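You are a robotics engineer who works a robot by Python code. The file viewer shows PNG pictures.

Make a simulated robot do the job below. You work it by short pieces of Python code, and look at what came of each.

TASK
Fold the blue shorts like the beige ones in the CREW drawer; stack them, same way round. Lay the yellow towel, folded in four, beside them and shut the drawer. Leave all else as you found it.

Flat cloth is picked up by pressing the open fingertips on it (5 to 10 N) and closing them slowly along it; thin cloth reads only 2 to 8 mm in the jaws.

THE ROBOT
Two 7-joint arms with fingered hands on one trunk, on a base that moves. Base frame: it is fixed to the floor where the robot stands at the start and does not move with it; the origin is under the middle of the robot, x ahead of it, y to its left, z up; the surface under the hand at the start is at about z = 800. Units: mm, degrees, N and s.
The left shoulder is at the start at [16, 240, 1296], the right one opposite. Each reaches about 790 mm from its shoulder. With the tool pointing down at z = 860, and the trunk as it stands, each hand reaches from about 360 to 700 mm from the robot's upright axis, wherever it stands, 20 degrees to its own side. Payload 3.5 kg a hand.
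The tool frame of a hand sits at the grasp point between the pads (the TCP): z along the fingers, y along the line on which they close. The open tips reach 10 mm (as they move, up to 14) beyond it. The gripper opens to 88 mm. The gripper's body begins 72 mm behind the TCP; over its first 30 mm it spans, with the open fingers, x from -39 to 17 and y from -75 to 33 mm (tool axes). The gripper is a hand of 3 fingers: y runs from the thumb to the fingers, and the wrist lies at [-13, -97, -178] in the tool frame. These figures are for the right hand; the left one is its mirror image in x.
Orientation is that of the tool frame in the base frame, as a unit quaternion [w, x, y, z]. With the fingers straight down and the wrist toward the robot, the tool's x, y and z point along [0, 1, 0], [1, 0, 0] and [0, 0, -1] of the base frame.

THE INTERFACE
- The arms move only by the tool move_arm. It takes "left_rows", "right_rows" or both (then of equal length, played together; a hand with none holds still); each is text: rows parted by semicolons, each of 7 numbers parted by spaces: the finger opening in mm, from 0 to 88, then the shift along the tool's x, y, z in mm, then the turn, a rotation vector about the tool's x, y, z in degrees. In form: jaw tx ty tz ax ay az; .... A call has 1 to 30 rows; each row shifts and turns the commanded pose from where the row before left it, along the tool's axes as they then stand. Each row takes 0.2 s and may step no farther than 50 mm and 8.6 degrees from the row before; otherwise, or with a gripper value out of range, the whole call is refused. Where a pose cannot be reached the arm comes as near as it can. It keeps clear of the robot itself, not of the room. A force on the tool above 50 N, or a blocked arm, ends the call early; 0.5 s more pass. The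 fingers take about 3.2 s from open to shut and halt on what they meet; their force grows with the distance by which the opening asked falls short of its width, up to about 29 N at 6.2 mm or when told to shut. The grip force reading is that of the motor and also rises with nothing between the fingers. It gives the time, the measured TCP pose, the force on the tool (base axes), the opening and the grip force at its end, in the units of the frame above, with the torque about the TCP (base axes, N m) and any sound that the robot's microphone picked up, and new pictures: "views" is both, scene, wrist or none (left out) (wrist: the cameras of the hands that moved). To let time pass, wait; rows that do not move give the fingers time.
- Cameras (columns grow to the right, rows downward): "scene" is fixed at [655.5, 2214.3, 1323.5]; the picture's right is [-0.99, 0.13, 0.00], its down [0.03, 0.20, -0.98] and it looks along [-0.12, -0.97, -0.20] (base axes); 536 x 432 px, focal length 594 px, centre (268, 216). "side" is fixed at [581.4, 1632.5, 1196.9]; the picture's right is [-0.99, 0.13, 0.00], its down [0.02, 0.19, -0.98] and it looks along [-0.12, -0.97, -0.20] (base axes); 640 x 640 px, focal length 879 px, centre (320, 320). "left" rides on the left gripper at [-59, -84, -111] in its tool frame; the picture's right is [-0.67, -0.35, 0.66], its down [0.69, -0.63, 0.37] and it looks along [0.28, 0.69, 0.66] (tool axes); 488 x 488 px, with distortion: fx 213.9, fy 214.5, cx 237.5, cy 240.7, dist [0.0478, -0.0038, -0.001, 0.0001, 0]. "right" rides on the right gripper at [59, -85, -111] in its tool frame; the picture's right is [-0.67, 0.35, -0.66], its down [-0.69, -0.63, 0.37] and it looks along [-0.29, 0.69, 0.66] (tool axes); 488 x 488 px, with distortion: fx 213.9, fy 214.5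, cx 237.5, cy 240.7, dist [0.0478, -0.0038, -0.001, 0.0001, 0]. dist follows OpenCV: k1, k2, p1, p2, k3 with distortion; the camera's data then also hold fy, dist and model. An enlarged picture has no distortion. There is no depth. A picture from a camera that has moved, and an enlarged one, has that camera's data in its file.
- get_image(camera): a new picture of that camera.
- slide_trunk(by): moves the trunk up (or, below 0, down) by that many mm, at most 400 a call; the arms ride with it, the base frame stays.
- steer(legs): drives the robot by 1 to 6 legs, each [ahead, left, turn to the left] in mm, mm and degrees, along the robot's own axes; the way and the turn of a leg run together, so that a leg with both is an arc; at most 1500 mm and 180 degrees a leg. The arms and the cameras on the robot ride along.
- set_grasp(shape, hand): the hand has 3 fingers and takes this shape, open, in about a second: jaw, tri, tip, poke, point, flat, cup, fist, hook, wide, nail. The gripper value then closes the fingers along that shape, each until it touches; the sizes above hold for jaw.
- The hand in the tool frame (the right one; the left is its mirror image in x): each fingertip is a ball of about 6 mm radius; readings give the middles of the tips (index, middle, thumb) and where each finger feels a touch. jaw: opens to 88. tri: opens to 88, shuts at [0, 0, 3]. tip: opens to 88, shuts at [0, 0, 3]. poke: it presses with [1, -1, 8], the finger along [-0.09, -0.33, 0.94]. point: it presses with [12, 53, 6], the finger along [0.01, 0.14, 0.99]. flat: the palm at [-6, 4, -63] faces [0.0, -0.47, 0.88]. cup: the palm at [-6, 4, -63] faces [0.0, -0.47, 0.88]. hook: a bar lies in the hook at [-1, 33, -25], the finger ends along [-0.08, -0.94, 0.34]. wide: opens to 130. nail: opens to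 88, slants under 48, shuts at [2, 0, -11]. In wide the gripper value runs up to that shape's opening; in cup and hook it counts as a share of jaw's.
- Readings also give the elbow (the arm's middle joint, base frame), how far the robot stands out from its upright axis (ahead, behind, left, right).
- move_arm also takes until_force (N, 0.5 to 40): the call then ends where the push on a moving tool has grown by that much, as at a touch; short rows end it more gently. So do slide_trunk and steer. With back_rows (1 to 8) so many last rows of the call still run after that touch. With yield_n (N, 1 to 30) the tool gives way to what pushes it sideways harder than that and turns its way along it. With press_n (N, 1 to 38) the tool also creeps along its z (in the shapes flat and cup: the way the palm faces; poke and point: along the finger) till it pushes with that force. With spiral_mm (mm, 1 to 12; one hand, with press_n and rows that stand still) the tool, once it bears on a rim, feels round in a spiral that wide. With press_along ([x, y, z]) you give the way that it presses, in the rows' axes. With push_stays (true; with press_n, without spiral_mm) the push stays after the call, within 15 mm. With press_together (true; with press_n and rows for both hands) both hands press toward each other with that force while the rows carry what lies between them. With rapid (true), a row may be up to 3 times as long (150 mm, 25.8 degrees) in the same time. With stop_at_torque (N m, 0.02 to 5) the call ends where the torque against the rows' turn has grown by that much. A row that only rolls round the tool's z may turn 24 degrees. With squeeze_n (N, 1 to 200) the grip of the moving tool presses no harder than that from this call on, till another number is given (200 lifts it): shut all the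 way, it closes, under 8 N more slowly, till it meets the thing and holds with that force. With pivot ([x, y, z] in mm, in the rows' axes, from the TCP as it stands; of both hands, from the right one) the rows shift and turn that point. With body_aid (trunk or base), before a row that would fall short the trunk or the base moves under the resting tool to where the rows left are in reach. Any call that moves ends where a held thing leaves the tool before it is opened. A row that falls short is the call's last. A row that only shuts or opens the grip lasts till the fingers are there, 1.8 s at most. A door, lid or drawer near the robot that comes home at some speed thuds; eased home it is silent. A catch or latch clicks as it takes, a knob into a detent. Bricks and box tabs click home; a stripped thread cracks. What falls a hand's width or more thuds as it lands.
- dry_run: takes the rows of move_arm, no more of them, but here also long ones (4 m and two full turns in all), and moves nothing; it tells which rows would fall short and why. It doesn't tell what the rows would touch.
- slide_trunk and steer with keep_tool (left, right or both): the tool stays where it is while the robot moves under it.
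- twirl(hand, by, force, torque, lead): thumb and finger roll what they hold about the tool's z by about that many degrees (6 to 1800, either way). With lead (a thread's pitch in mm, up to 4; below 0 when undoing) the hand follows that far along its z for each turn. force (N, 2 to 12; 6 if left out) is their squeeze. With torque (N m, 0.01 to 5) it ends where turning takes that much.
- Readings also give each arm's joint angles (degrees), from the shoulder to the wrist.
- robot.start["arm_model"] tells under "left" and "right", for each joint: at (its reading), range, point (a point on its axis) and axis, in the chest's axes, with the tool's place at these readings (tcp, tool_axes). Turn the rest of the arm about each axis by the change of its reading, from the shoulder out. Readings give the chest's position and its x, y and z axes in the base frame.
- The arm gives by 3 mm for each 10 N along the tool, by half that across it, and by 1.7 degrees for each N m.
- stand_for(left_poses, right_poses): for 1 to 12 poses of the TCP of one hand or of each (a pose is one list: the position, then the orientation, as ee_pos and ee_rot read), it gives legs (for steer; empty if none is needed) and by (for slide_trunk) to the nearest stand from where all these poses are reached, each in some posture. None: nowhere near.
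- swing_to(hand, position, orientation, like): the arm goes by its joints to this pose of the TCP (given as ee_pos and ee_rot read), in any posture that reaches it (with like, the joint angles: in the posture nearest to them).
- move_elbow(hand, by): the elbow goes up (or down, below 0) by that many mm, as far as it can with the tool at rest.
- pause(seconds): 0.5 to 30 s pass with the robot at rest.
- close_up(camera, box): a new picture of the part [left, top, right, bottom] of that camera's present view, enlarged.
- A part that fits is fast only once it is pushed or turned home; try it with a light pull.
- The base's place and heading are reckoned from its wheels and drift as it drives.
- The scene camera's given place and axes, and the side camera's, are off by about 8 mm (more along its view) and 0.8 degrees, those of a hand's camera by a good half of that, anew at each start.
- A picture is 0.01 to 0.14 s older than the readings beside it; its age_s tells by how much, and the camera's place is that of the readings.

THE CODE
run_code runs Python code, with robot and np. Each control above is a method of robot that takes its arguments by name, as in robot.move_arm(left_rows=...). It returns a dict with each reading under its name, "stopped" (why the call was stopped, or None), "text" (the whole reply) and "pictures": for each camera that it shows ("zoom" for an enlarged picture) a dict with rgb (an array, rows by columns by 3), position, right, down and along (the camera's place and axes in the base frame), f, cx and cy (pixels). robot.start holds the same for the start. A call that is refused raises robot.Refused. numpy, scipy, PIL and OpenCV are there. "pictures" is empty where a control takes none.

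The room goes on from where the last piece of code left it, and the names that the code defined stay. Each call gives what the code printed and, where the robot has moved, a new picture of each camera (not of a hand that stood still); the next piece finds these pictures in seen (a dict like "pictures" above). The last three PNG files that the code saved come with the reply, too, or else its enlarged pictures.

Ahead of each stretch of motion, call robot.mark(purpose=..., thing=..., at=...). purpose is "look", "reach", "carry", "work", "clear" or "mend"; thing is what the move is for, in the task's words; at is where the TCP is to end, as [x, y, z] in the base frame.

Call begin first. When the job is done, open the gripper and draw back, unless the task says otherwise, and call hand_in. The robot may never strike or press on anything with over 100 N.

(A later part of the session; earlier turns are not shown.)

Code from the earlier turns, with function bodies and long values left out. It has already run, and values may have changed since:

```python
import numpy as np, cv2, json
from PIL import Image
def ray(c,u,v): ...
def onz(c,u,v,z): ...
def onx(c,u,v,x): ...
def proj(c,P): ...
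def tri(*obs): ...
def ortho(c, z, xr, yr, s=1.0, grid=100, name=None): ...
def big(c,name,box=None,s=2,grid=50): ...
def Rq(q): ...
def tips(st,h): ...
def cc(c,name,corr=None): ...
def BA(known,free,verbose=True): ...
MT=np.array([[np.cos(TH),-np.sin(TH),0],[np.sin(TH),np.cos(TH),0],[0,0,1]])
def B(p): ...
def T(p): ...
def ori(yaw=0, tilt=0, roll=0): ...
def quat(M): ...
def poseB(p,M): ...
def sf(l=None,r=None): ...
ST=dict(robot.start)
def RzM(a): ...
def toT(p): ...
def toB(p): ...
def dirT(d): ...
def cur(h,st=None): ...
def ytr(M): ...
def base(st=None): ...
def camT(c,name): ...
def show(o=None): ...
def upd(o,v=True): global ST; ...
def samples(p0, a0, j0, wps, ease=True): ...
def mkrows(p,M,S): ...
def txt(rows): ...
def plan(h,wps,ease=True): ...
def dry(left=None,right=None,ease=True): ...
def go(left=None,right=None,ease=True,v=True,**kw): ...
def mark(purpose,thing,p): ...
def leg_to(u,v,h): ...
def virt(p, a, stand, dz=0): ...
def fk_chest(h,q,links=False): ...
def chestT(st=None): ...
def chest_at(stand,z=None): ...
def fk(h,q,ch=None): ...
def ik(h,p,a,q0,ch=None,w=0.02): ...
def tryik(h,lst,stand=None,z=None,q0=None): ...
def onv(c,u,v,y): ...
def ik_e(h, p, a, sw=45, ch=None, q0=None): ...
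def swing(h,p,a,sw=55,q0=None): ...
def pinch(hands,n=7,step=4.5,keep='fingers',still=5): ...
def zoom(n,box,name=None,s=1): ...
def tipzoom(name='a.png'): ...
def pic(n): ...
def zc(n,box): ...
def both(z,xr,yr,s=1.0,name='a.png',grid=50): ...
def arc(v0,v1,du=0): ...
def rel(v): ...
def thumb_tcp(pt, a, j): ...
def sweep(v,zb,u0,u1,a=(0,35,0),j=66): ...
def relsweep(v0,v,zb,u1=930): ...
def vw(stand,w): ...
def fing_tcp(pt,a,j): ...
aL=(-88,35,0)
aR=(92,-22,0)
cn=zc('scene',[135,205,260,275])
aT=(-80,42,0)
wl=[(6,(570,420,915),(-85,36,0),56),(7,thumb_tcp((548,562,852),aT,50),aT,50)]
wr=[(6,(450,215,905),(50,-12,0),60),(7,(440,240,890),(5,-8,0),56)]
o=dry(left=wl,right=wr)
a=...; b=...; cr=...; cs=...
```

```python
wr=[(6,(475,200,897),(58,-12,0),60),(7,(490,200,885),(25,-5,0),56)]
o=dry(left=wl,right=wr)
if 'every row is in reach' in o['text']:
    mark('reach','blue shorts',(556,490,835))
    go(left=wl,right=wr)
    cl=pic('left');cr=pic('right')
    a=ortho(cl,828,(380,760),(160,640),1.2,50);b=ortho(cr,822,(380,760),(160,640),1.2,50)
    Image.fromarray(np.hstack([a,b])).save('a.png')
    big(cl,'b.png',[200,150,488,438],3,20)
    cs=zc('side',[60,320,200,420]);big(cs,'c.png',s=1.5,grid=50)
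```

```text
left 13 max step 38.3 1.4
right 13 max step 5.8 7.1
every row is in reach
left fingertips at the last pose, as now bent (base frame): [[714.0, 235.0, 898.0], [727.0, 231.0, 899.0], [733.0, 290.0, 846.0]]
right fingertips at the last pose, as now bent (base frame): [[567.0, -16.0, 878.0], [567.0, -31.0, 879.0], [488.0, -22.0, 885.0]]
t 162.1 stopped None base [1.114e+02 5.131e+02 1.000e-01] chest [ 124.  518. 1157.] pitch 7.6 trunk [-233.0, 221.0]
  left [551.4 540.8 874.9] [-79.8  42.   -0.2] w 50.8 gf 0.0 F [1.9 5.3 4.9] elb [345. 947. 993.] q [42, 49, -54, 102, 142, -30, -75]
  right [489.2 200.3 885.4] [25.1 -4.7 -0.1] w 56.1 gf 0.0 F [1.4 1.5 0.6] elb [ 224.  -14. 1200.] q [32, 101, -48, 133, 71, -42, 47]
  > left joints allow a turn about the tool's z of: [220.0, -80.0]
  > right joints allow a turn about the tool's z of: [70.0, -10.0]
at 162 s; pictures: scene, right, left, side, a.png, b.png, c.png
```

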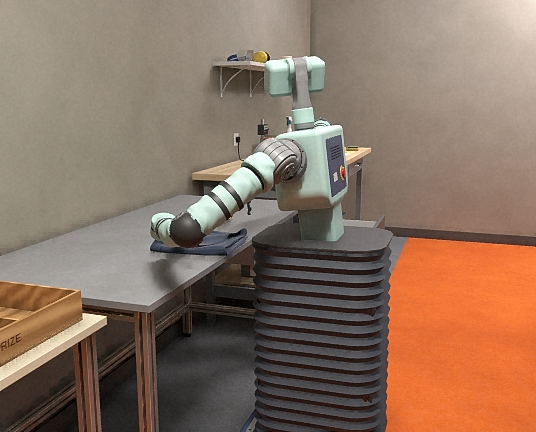

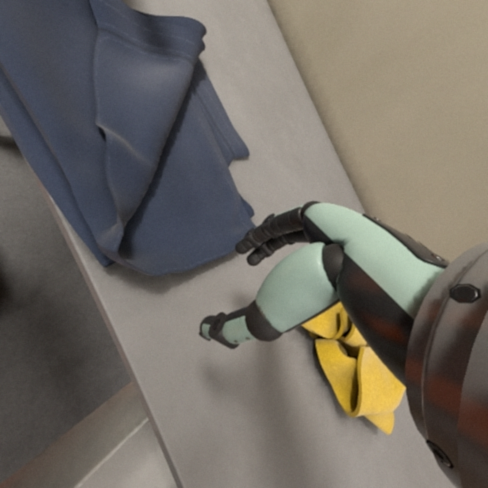

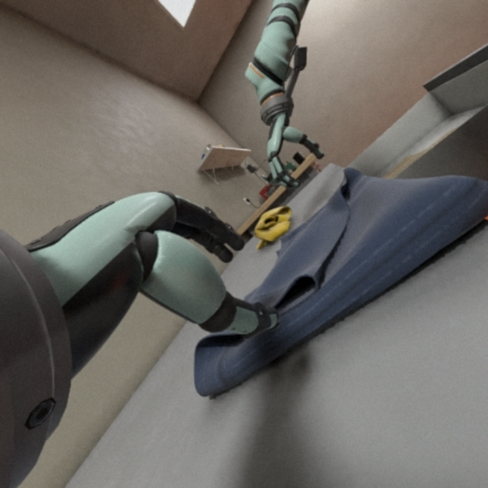

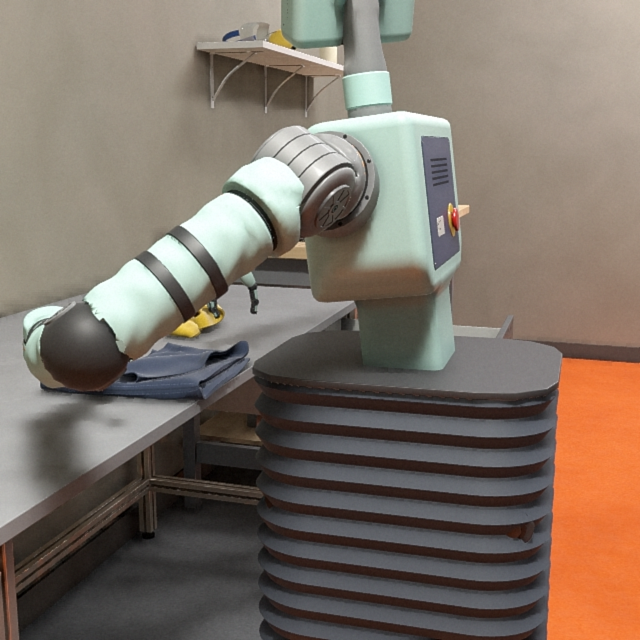

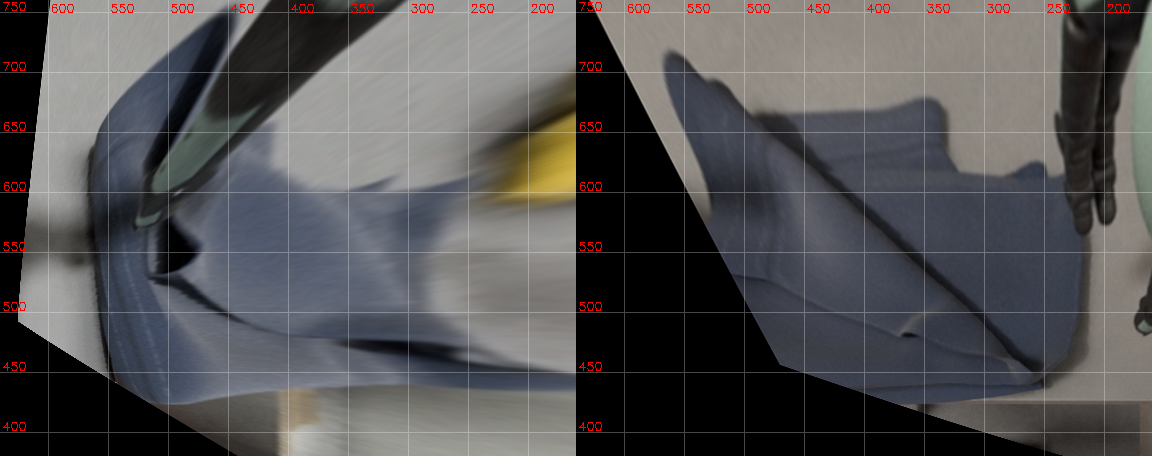

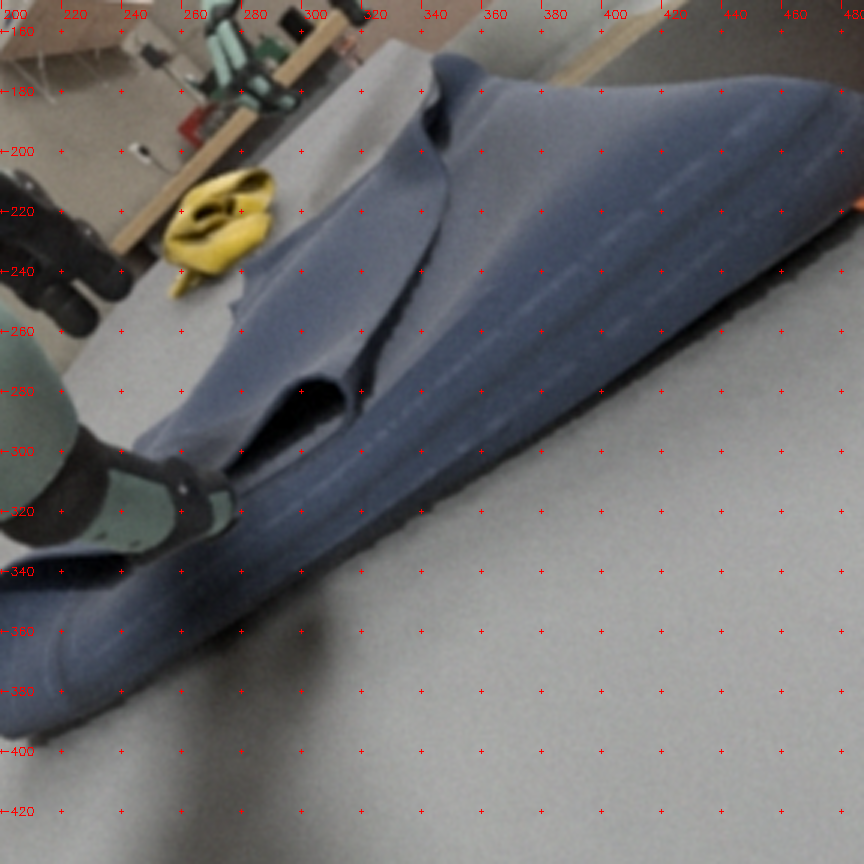

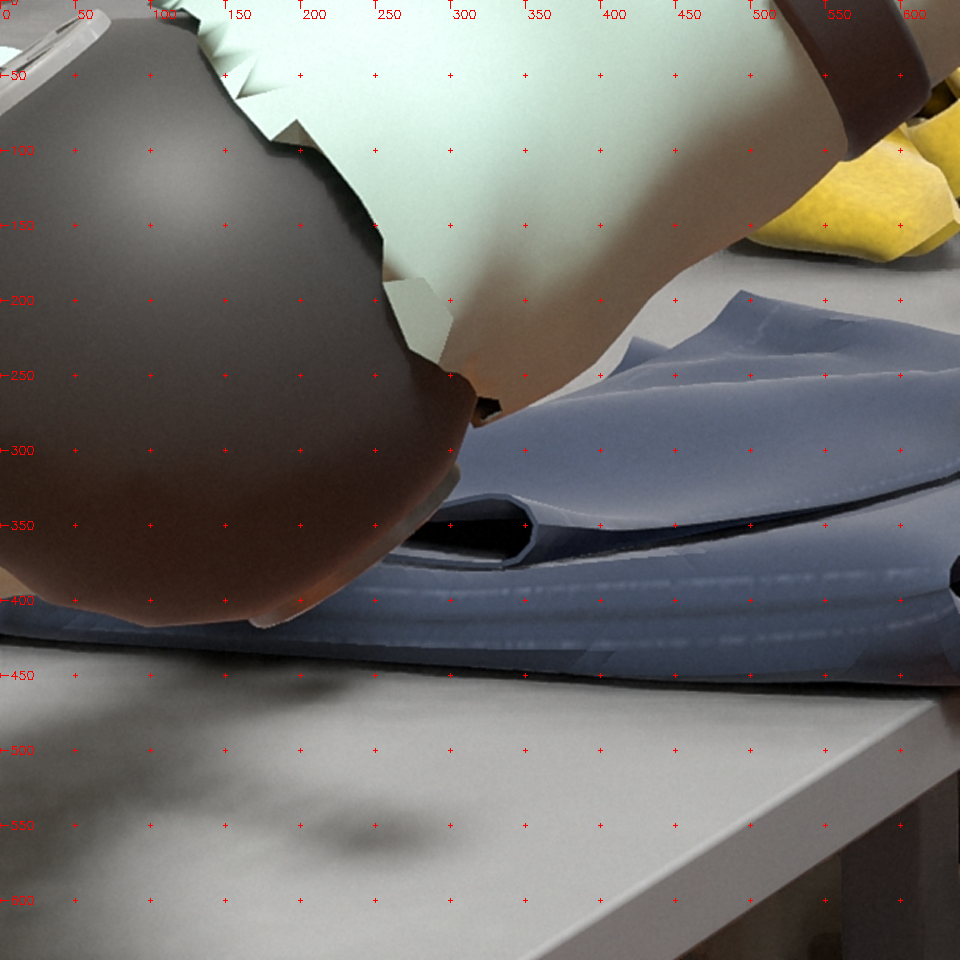

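```python
Pt,e=tri((cl,301,286),(cs,318/1,355/1));print(Pt,e)
print(tri((cl,315.5,284),(cs,357,358)),tri((cl,303,275.5),(cs,325,330)),tri((cl,304,298),(cs,325,378)))
print(onz(cl,301,286,833))
```

```text
[542.5 509.6 832.3] [2.3, 2.3]
(array([529.7, 510.3, 830.1]), [1.0, 1.0]) (array([520.9, 543.2, 851.5]), [2.0, 2.0]) (array([554.6, 489.8, 815.7]), [1.1, 1.1])
[541.78664901 506.73327833 833.        ]
at 162 s; pictures: none, as the robot has not moved
```

```python
mark('reach','blue shorts',(549,486,835))
w=[(4,thumb_tcp((541,532,832),aT,46),aT,46),(5,thumb_tcp((548,489,830),aT,40),aT,40)]
go(left=w,v=False)
big(pic('left'),'a.png',[180,180,400,400],4,0)
o=go(left=[(8,thumb_tcp((549,488,831),aT,0),aT,0),(2,None,None,0)],ease=None)
print(o['left_fingertips'])
big(pic('left'),'b.png',[180,180,400,400],4,0)
```

```text
t 166.7 stopped None base [1.114e+02 5.131e+02 1.000e-01] chest [ 124.  518. 1157.] pitch 7.6 trunk [-233.0, 221.0]
  left [548.7 485.1 837.4] [-79.8  42.   -0.2] w 1.3 gf 16.5 F [2.8 5.1 3.9] elb [359. 902. 965.] q [43, 39, -59, 95, 137, -25, -78]
  right [489.3 200.1 885.3] [25.1 -4.7 -0.1] w 56.1 gf 0.0 F [1.4 1.5 0.7] elb [ 224.  -14. 1200.] q [32, 101, -48, 133, 71, -42, 47]
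  > left_mean force: [4.74, 3.47, 3.78]
  > right_mean force: [1.99, 0.86, 0.66]
  > left joints allow a turn about the tool's z of: [360.0, -280.0]
[[-5.1, 9.1, 3.4], [9.5, 0.9, 3.5], [0.2, -10.6, 3.0]]
at 167 s; pictures: scene, left, side, a.png, b.png
```

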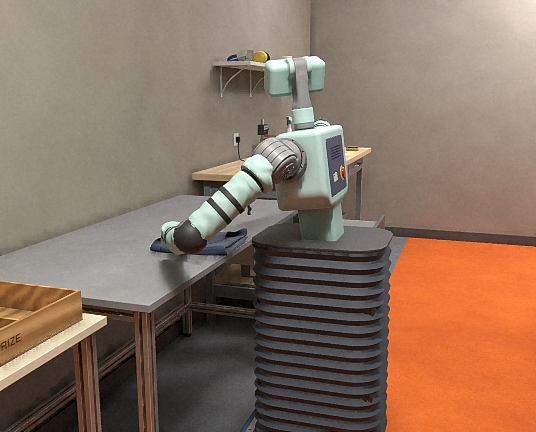

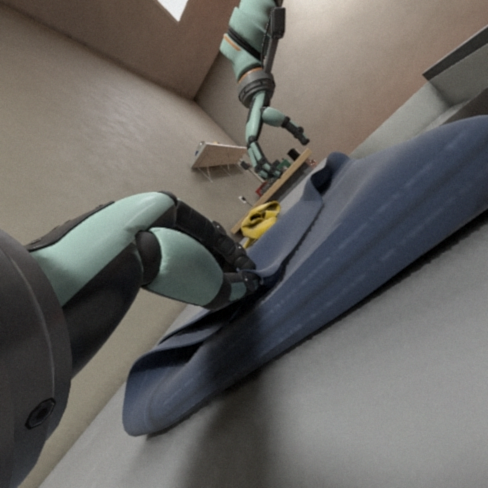

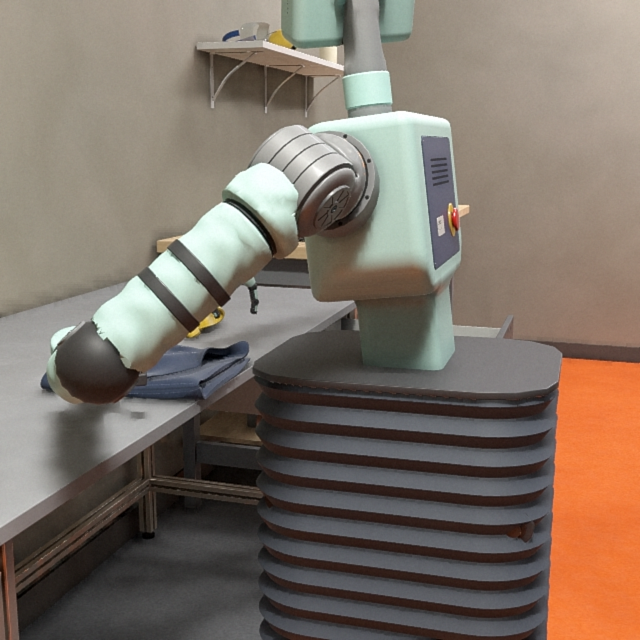

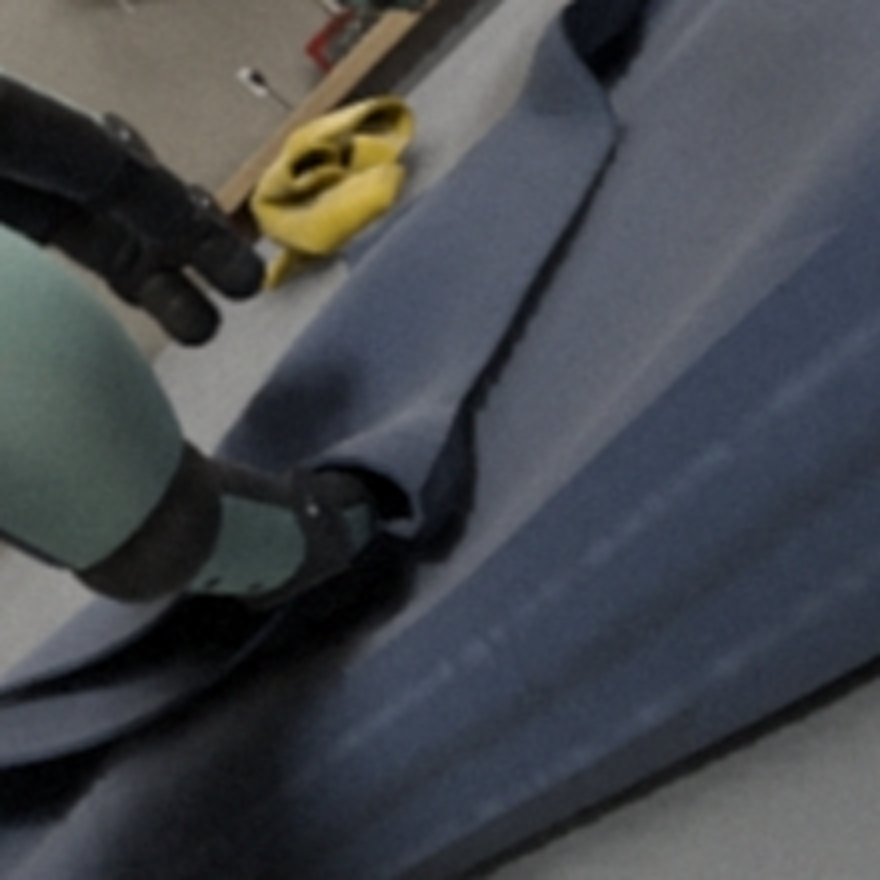

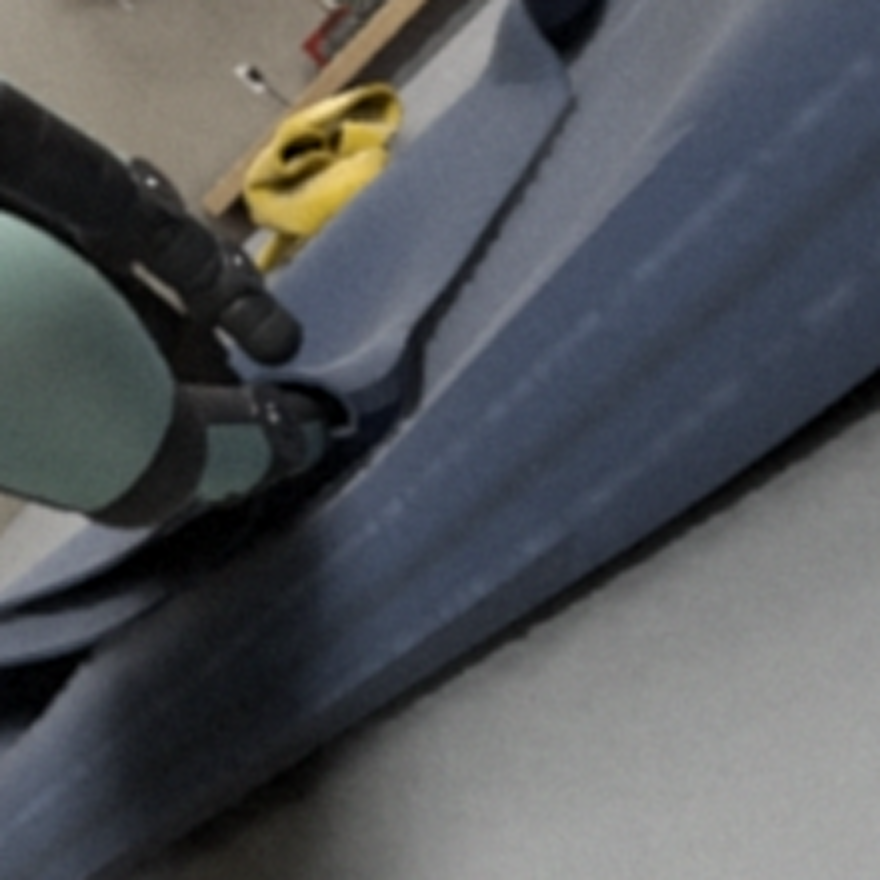

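```python
w=[(4,(560,474,872),(-70,28,0),0),(6,(598,438,900),(-44,6,0),0),(6,(642,398,882),(-20,-13,0),0),(5,(668,362,848),(-6,-24,0),0)]
o=dry(left=w)
if 'every row is in reach' in o['text']:
    mark('work','blue shorts',(668,362,848))
    go(left=w)
    cl=pic('left');cr=pic('right')
    a=ortho(cl,822,(380,760),(160,640),1.2,50);b=ortho(cr,822,(380,760),(160,640),1.2,50)
    Image.fromarray(np.hstack([a,b])).save('a.png')
    cs=zc('side',[20,280,270,460]);big(cs,'c.png',s=1.5,grid=0)
    cn=zc('scene',[135,205,260,275]);big(cn,'b.png',s=2,grid=0)
```

```text
left 21 max step 13.6 6.0
left hand would fall short: row 20, 21 (row 20: the arm is stretched; short by 11.0 mm and 3.0 degrees; the last pose is in reach with the trunk moved by -200.0 mm; with body_aid the robot looks for a place from which the rows are in reach)
left fingertips at the last pose, as now bent (base frame): [[760.0, 48.0, 845.0], [762.0, 62.0, 847.0], [755.0, 54.0, 849.0]]
at 167 s; pictures: scene, side
```

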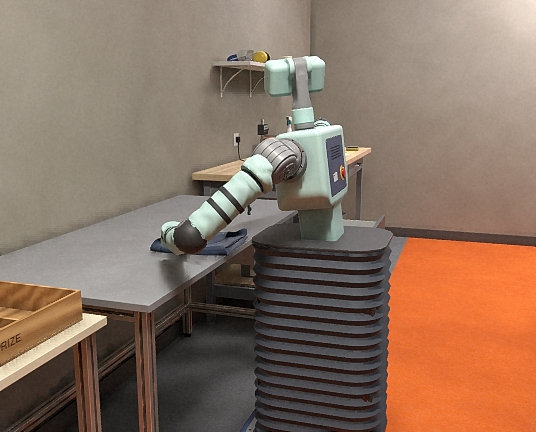

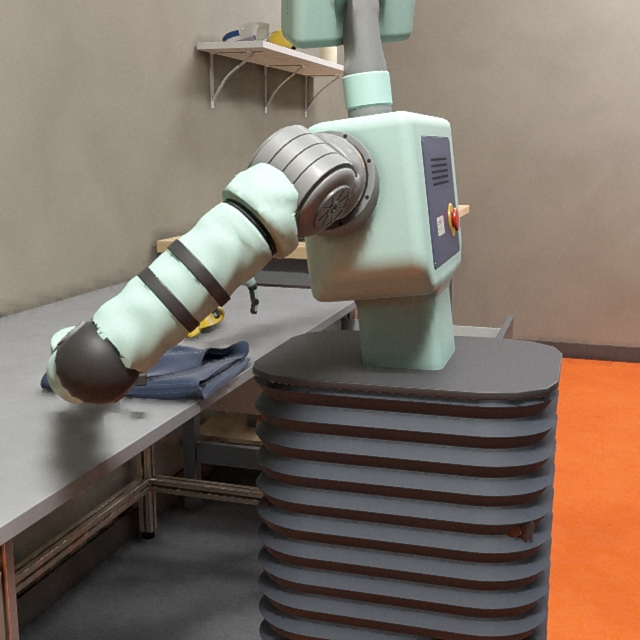

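```python
w=[(4,(560,474,872),(-70,28,0),0),(6,(598,438,900),(-46,8,0),0),(6,(642,398,882),(-26,-6,0),0),(5,(668,362,846),(-18,-12,0),0)]
o=dry(left=w)
if 'every row is in reach' in o['text']:
    mark('work','blue shorts',(668,362,846))
    go(left=w)
    cl=pic('left');cr=pic('right')
    a=ortho(cl,822,(380,760),(160,640),1.2,50);b=ortho(cr,822,(380,760),(160,640),1.2,50)
    Image.fromarray(np.hstack([a,b])).save('a.png')
    cs=zc('side',[20,280,270,460]);big(cs,'c.png',s=1.5,grid=0)
    cn=zc('scene',[135,205,260,275]);big(cn,'b.png',s=2,grid=0)
```

```text
left 21 max step 13.9 5.5
every row is in reach
left fingertips at the last pose, as now bent (base frame): [[759.0, 47.0, 843.0], [764.0, 60.0, 845.0], [756.0, 54.0, 846.0]]
t 172.5 stopped None base [1.114e+02 5.131e+02 1.000e-01] chest [ 124.  517. 1157.] pitch 7.6 trunk [-233.0, 221.0]
  left [669.1 361.4 845.9] [-18.2 -11.8   0. ] w 0.0 gf 28.9 F [-0.5  0.3 -0.6] elb [ 438.  617. 1082.] q [85, -7, -63, 36, 71, -77, 65]
  right [489.9 199.9 885.2] [25.1 -4.7  0. ] w 56.1 gf 0.1 F [ 0.8 -0.2 -1.3] elb [ 225.  -15. 1200.] q [32, 100, -48, 133, 71, -42, 48]
  > left joints allow a turn about the tool's z of: [40.0, -10.0]
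at 173 s; pictures: scene, left, side, a.png, c.png, b.png
```

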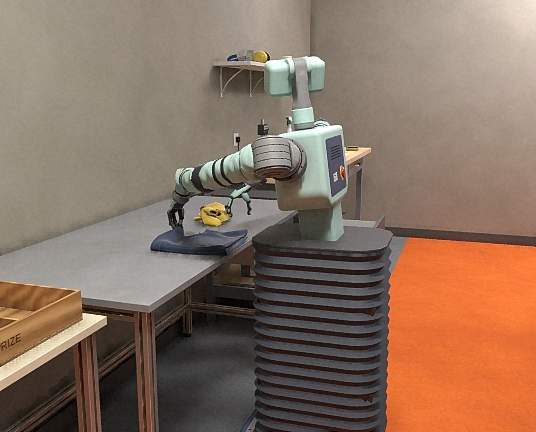

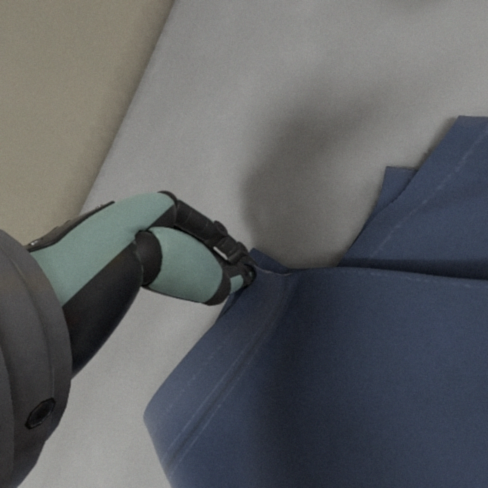

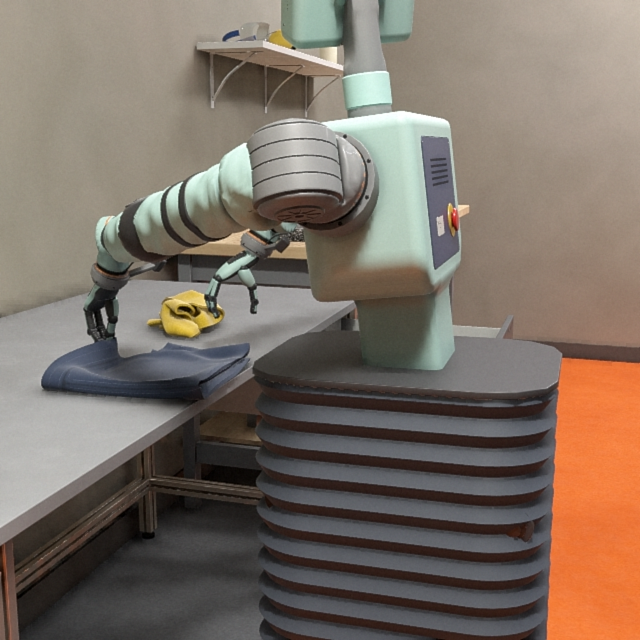

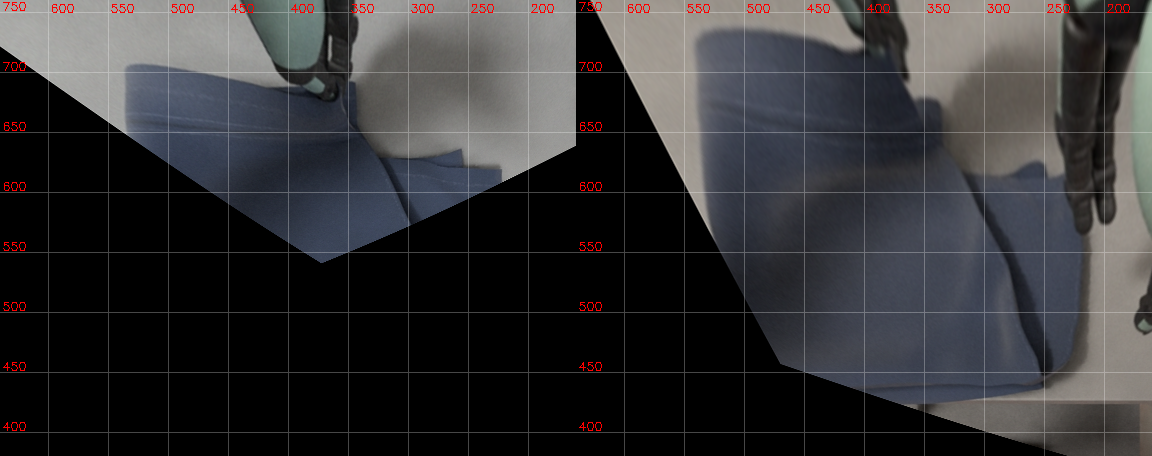

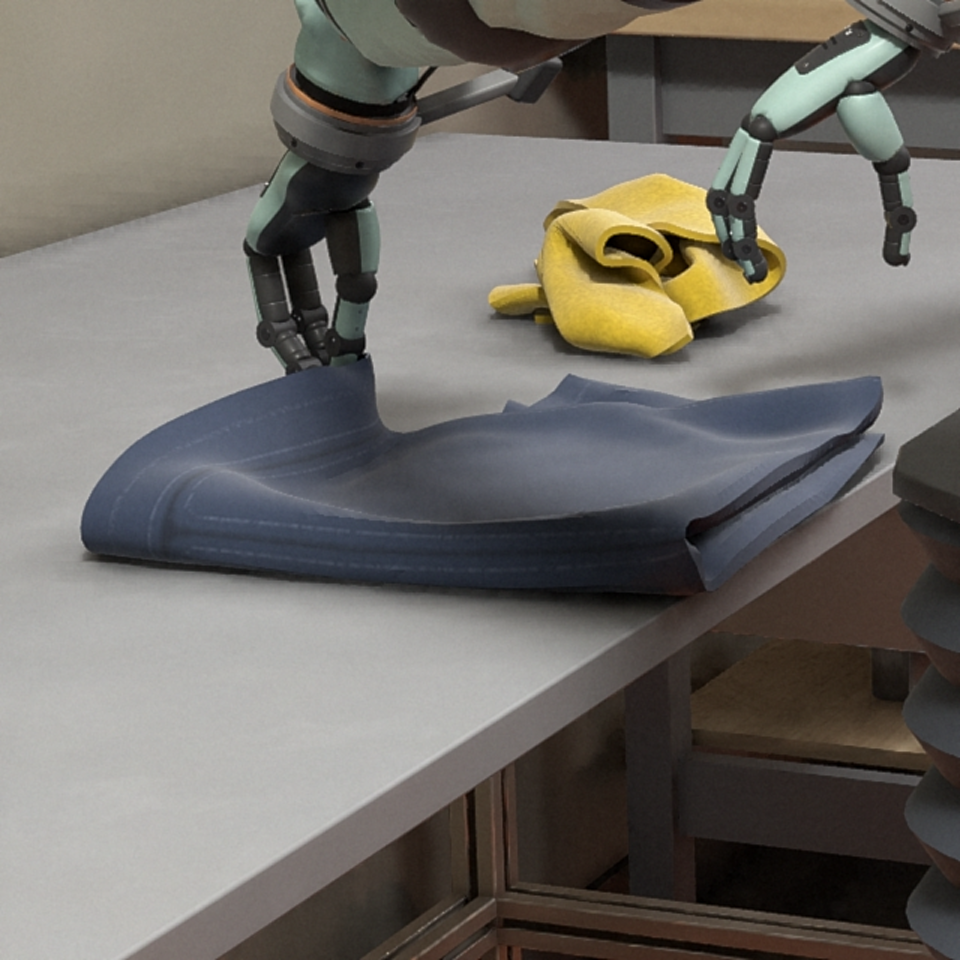

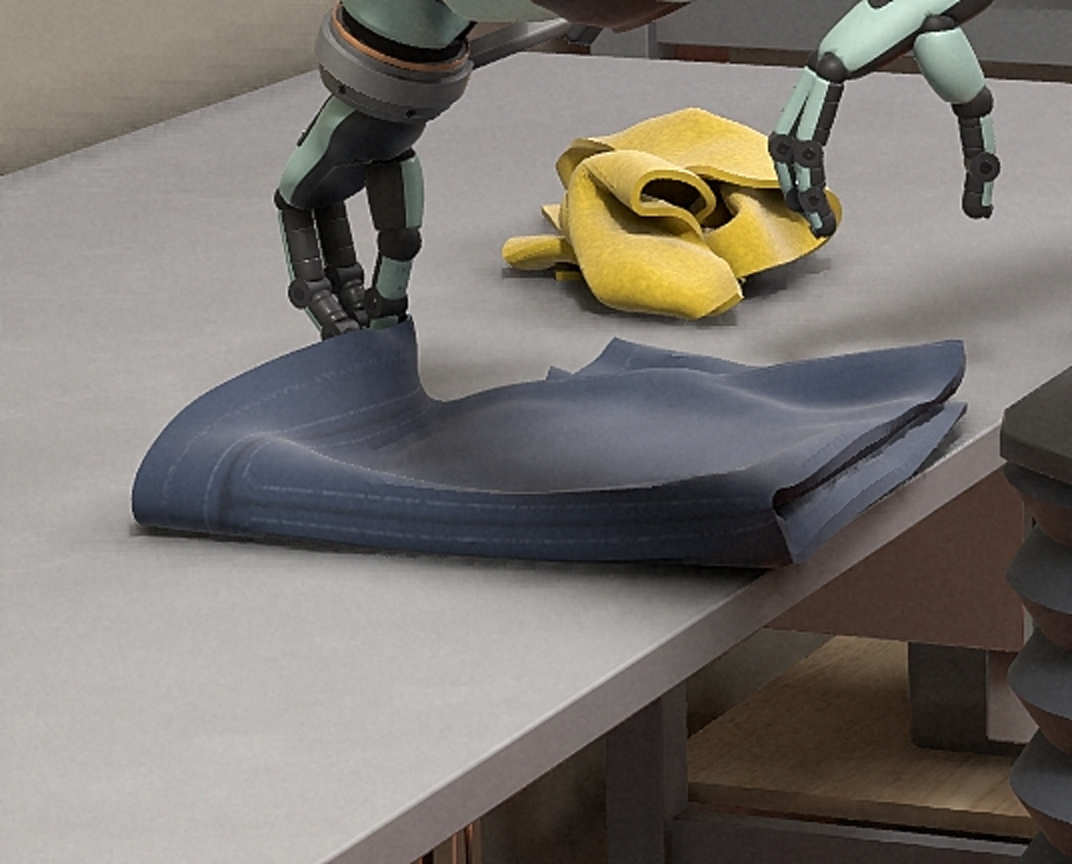

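```python
w=[(3,(678,358,838),(-18,-10,0),0),(3,(692,355,838),(-18,-4,0),20),(3,(712,350,856),(-18,6,0),24),(4,(690,380,915),(-16,8,0),44),(6,(560,500,915),(-10,-5,0),60)]
o=dry(left=w)
if 'every row is in reach' in o['text']:
    mark('clear','blue shorts',(560,500,915))
    go(left=w)
    cl=pic('left');cr=pic('right')
    a=ortho(cl,820,(380,760),(160,640),1.2,50);b=ortho(cr,820,(380,760),(160,640),1.2,50)
    Image.fromarray(np.hstack([a,b])).save('a.png')
    cs=zc('side',[20,280,270,460]);big(cs,'c.png',s=1.5,grid=0)
    cn=zc('scene',[135,205,260,275]);big(cn,'b.png',s=2,grid=0)
```

```text
left 19 max step 38.0 4.1
every row is in reach
left fingertips at the last pose, as now bent (base frame): [[717.0, 216.0, 912.0], [720.0, 233.0, 914.0], [716.0, 223.0, 915.0]]
t 176.9 stopped None base [1.114e+02 5.131e+02 1.000e-01] chest [ 124.  517. 1156.] pitch 7.6 trunk [-233.0, 221.0]
  left [559.2 500.6 915.2] [-9.8 -4.8  0.1] w 58.7 gf 0.1 F [1.1 0.4 0.4] elb [ 481.  807. 1174.] q [94, 35, -87, 112, 80, -91, 122]
  right [489.9 199.6 885.1] [25.1 -4.7  0. ] w 56.1 gf 0.0 F [0.3 1.3 0.3] elb [ 225.  -15. 1200.] q [32, 101, -48, 133, 71, -42, 47]
  > left joints allow a turn about the tool's z of: [160.0, -60.0]
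at 177 s; pictures: scene, left, side, a.png, c.png, b.png
```

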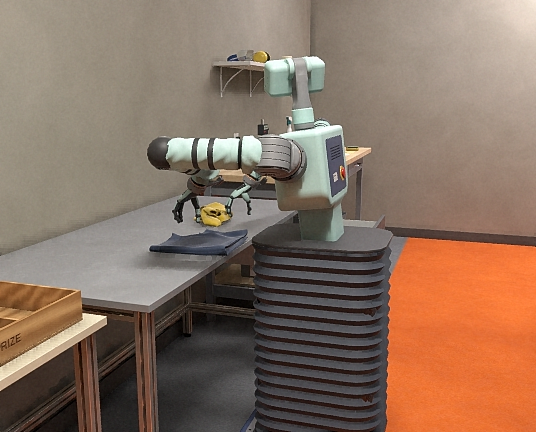

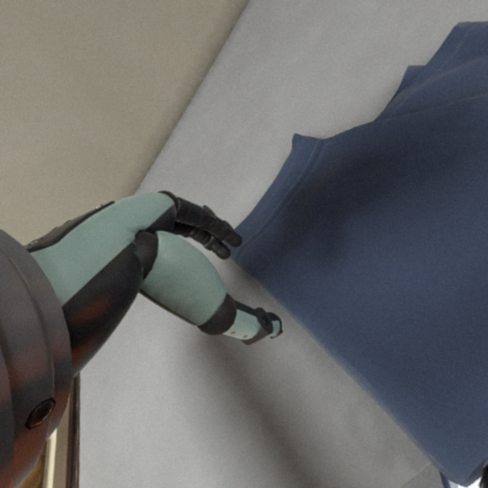

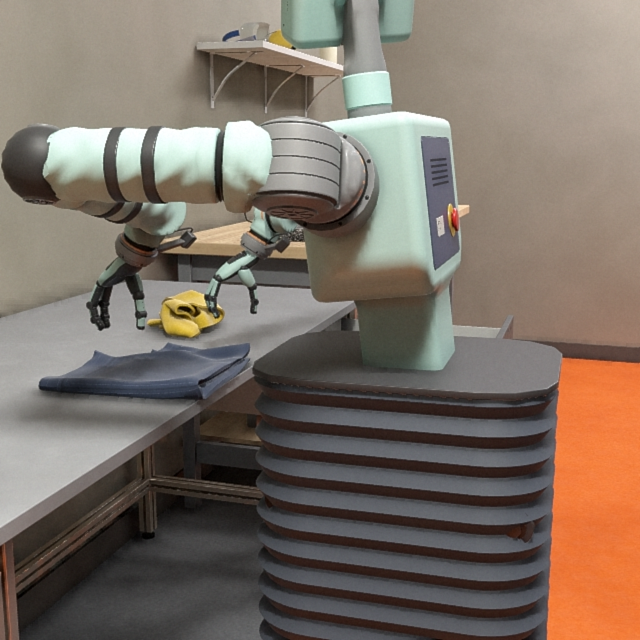

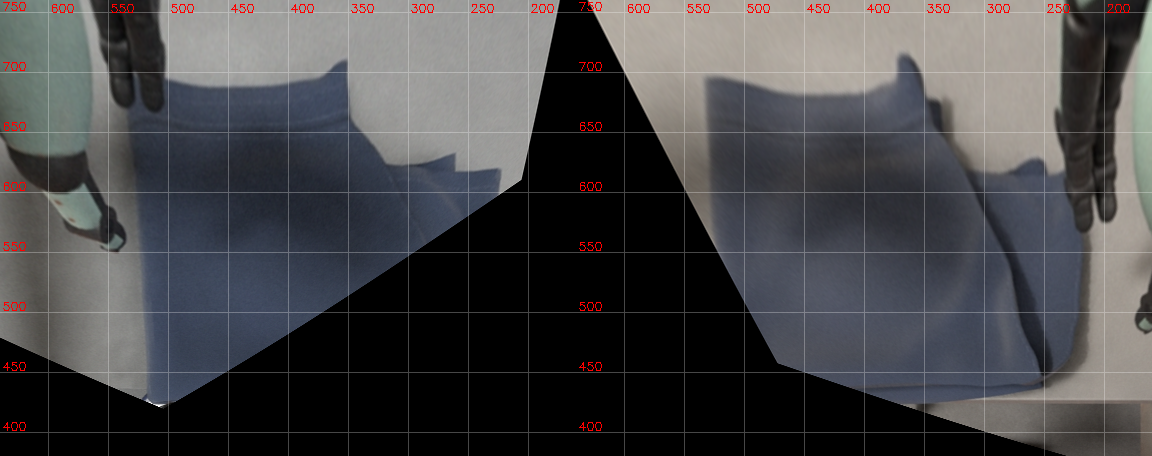

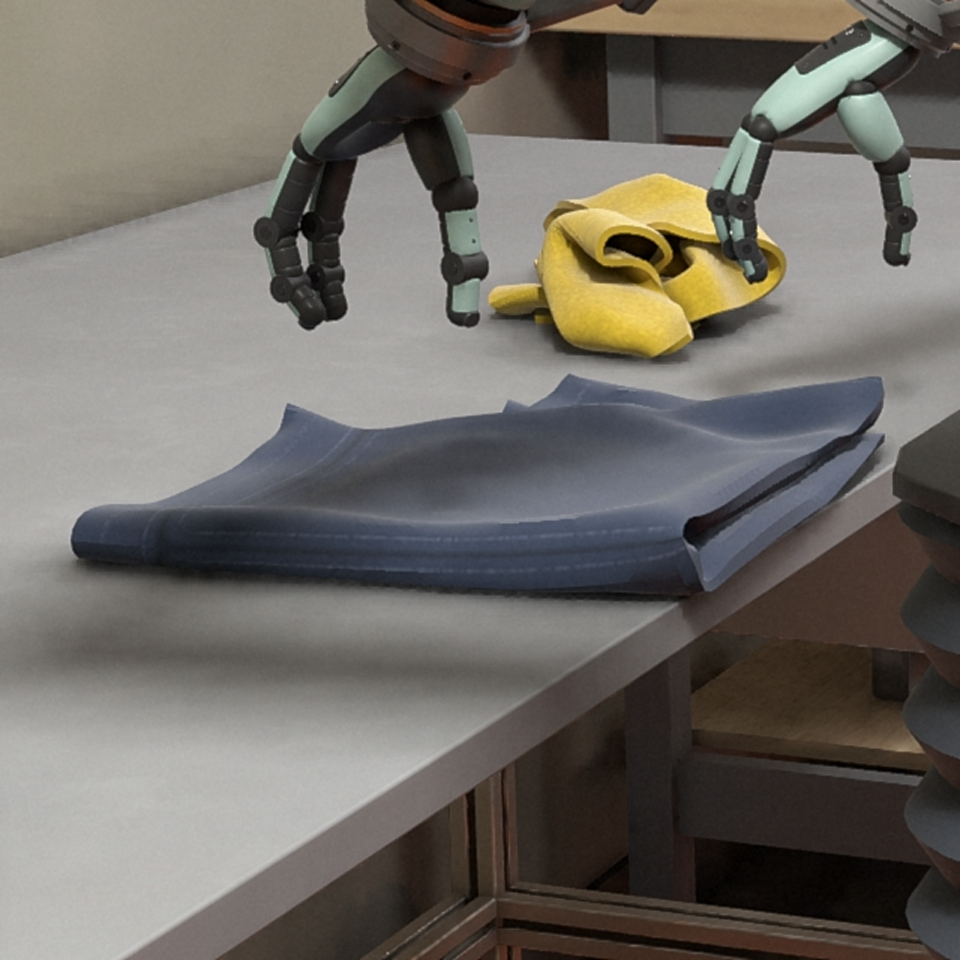

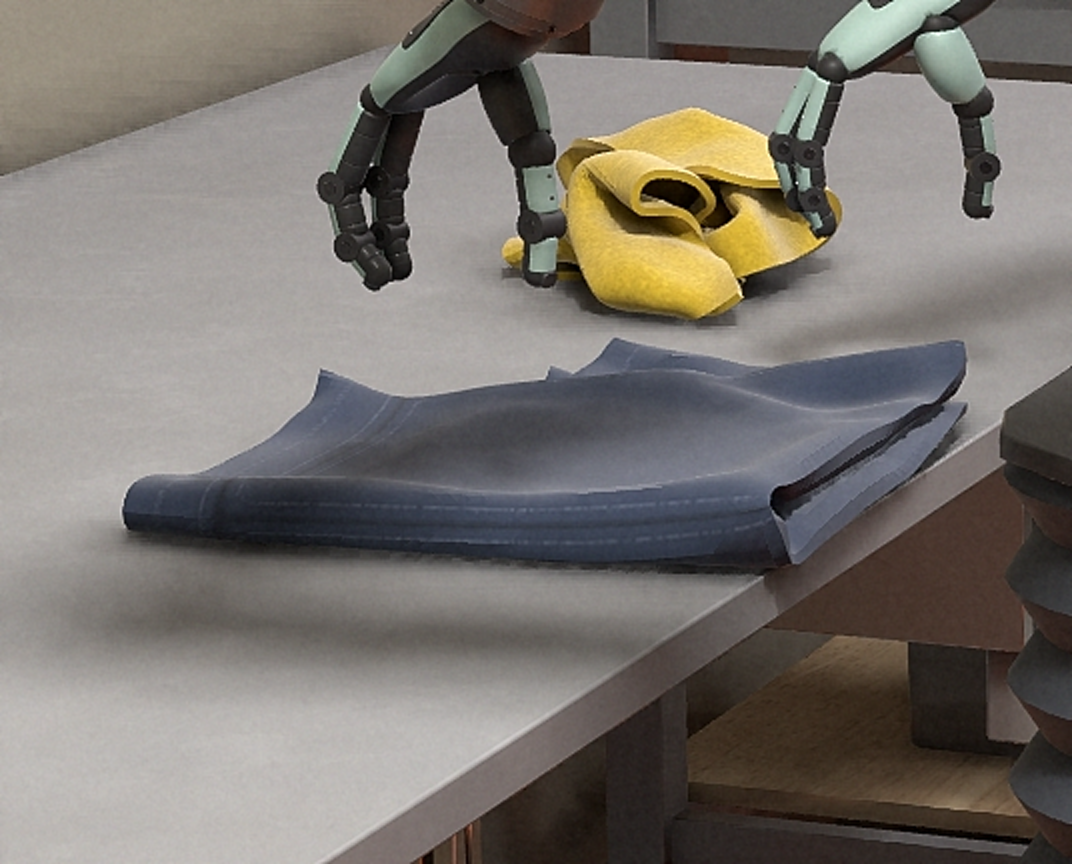

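```python
mark('reach','blue shorts',(420,290,810))
o=upd(robot.steer(legs=[leg_to(-30,385,0)]))
aL=(-4,40,0);aR=(8,40,0)
wl=[(10,fing_tcp((462,468,862),aL,60),aL,60)];wr=[(10,fing_tcp((470,292,862),aR,60),aR,60)]
o=dry(left=wl,right=wr)
if 'every row is in reach' in o['text']:
    go(left=wl,right=wr)
    cl=pic('left');cr=pic('right')
    cs=zc('side',[120,280,330,460]);big(cs,'c.png',s=1.5,grid=0)
    print(tips(ST,'left')@MT,tips(ST,'right')@MT)
```

```text
t 179.0 stopped None base [-3.360e+01  3.916e+02  2.000e-01] chest [ -22.  390. 1156.] pitch 7.6 trunk [-233.0, 221.0]
  left [413.3 372.5 915.4] [-9.9 -4.9  0.1] w 59.1 gf 0.1 F [-0.   0.8  0.1] elb [ 336.  678. 1174.] q [95, 35, -87, 112, 80, -91, 122]
  right [343.7  72.1 885.2] [24.7 -4.7  0. ] w 56.1 gf 0.0 F [1.3 0.8 0.5] elb [  78. -142. 1199.] q [32, 101, -48, 133, 71, -42, 47]
left 10 max step 16.3 6.0
right 10 max step 31.7 6.3
every row is in reach
left fingertips at the last pose, as now bent (base frame): [[612.0, 230.0, 862.0], [619.0, 244.0, 861.0], [566.0, 261.0, 816.0]]
right fingertips at the last pose, as now bent (base frame): [[548.0, 77.0, 861.0], [544.0, 63.0, 861.0], [496.0, 87.0, 817.0]]
t 181.9 stopped None base [-3.340e+01  3.918e+02  2.000e-01] chest [ -21.  392. 1157.] pitch 7.6 trunk [-233.0, 221.0]
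  left [432.5 471.  841. ] [-4.  39.7 -0.1] w 59.1 gf 0.0 F [1.2 0.2 0.9] elb [ 280.  756. 1037.] q [65, 41, -100, 119, 13, -114, 150]
  right [440.5 289.  841.1] [ 8.1 39.9 -0.2] w 59.4 gf 0.2 F [ 0.8 -0.6 -0.6] elb [109.   2. 905.] q [20, 36, -50, 120, -19, -68, 91]
  > left joints allow a turn about the tool's z of: [220.0, -80.0]
  > right joints allow a turn about the tool's z of: [60.0, -210.0]
[[461.62888031 464.0217788  861.18501701]
 [461.92499582 478.53692094 860.9548775 ]
 [407.71482263 473.21005574 816.05742067]] [[468.71226693 298.88335188 861.3851536 ]
 [471.27581509 284.70435251 862.15599567]
 [414.420326   285.55978423 815.98694113]]
at 182 s; pictures: scene, right, left, side, c.png
```

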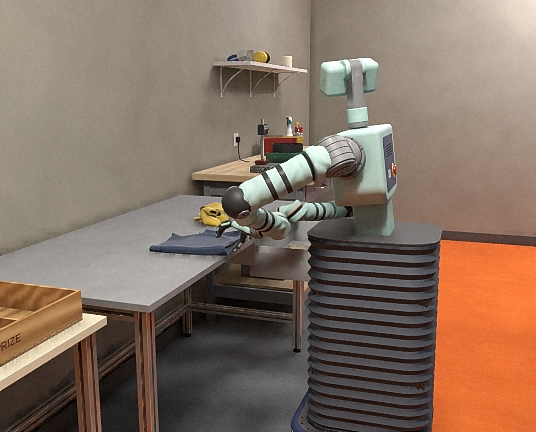

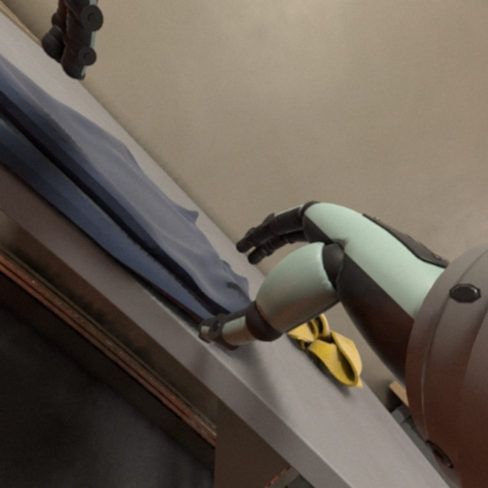

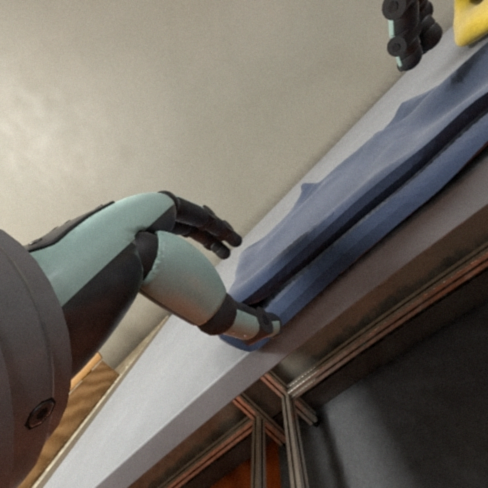

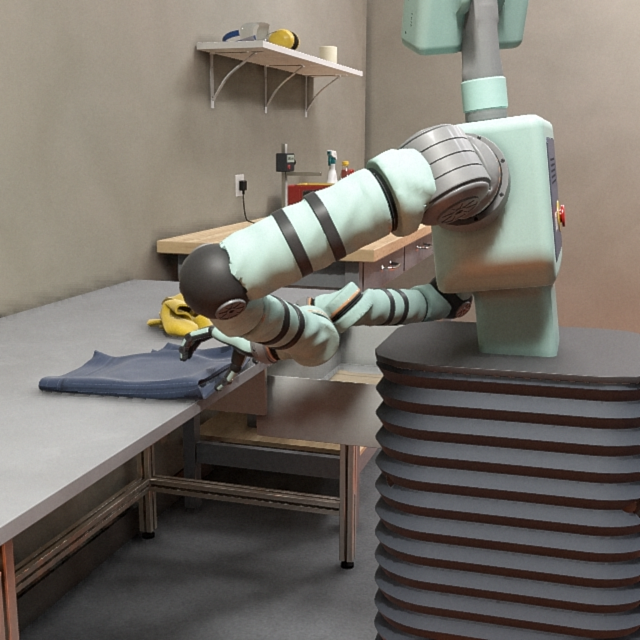

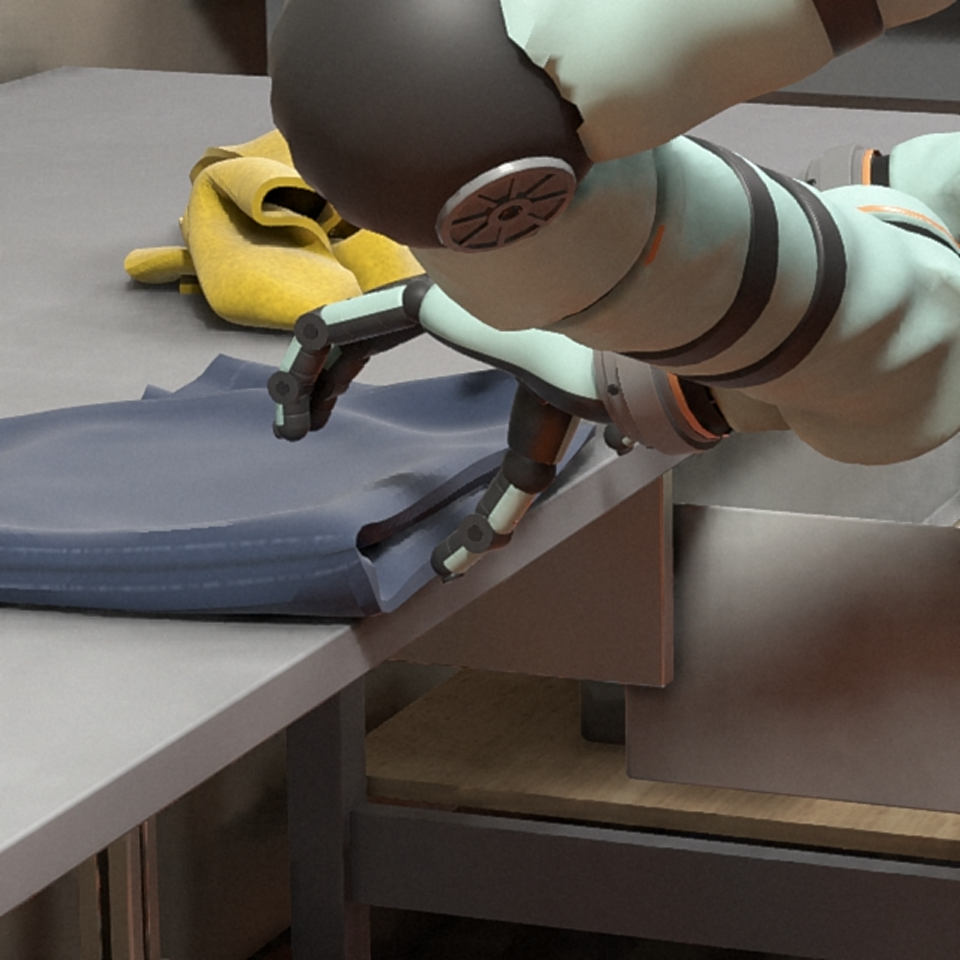

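```python
show()
cl=pic('left');cr=pic('right')
def overlay(c,lines,box=None,s=2):
    im=big(c,None,box,s,0);l,t=(box[:2] if box else (0,0))
    for P,col in lines:
        for u,v in proj(c,P):
            if np.isfinite(u): cv2.circle(im,(int((u-l+.5)*s),int((v-t+.5)*s)),1,col,-1)
    return im
E=[(np.array([[428,v,800] for v in range(-580,1015,8)]),(255,0,0)),(np.array([[428,v,775] for v in range(-580,1015,8)]),(0,255,0))]
Image.fromarray(np.hstack([overlay(cl,E,[150,100,488,488],2),overlay(cr,E,[0,100,338,488],2)])).save('a.png')
```

```text
t 181.9 stopped None base [-3.340e+01  3.918e+02  2.000e-01] chest [ -21.  392. 1157.] pitch 7.6 trunk [-233.0, 221.0]
  left [432.5 471.  841. ] [-4.  39.7 -0.1] w 59.1 gf 0.0 F [1.2 0.2 0.9] elb [ 280.  756. 1037.] q [65, 41, -100, 119, 13, -114, 150]
  right [440.5 289.  841.1] [ 8.1 39.9 -0.2] w 59.4 gf 0.2 F [ 0.8 -0.6 -0.6] elb [109.   2. 905.] q [20, 36, -50, 120, -19, -68, 91]
  > left joints allow a turn about the tool's z of: [220.0, -80.0]
  > right joints allow a turn about the tool's z of: [60.0, -210.0]
at 182 s; pictures: a.png
```

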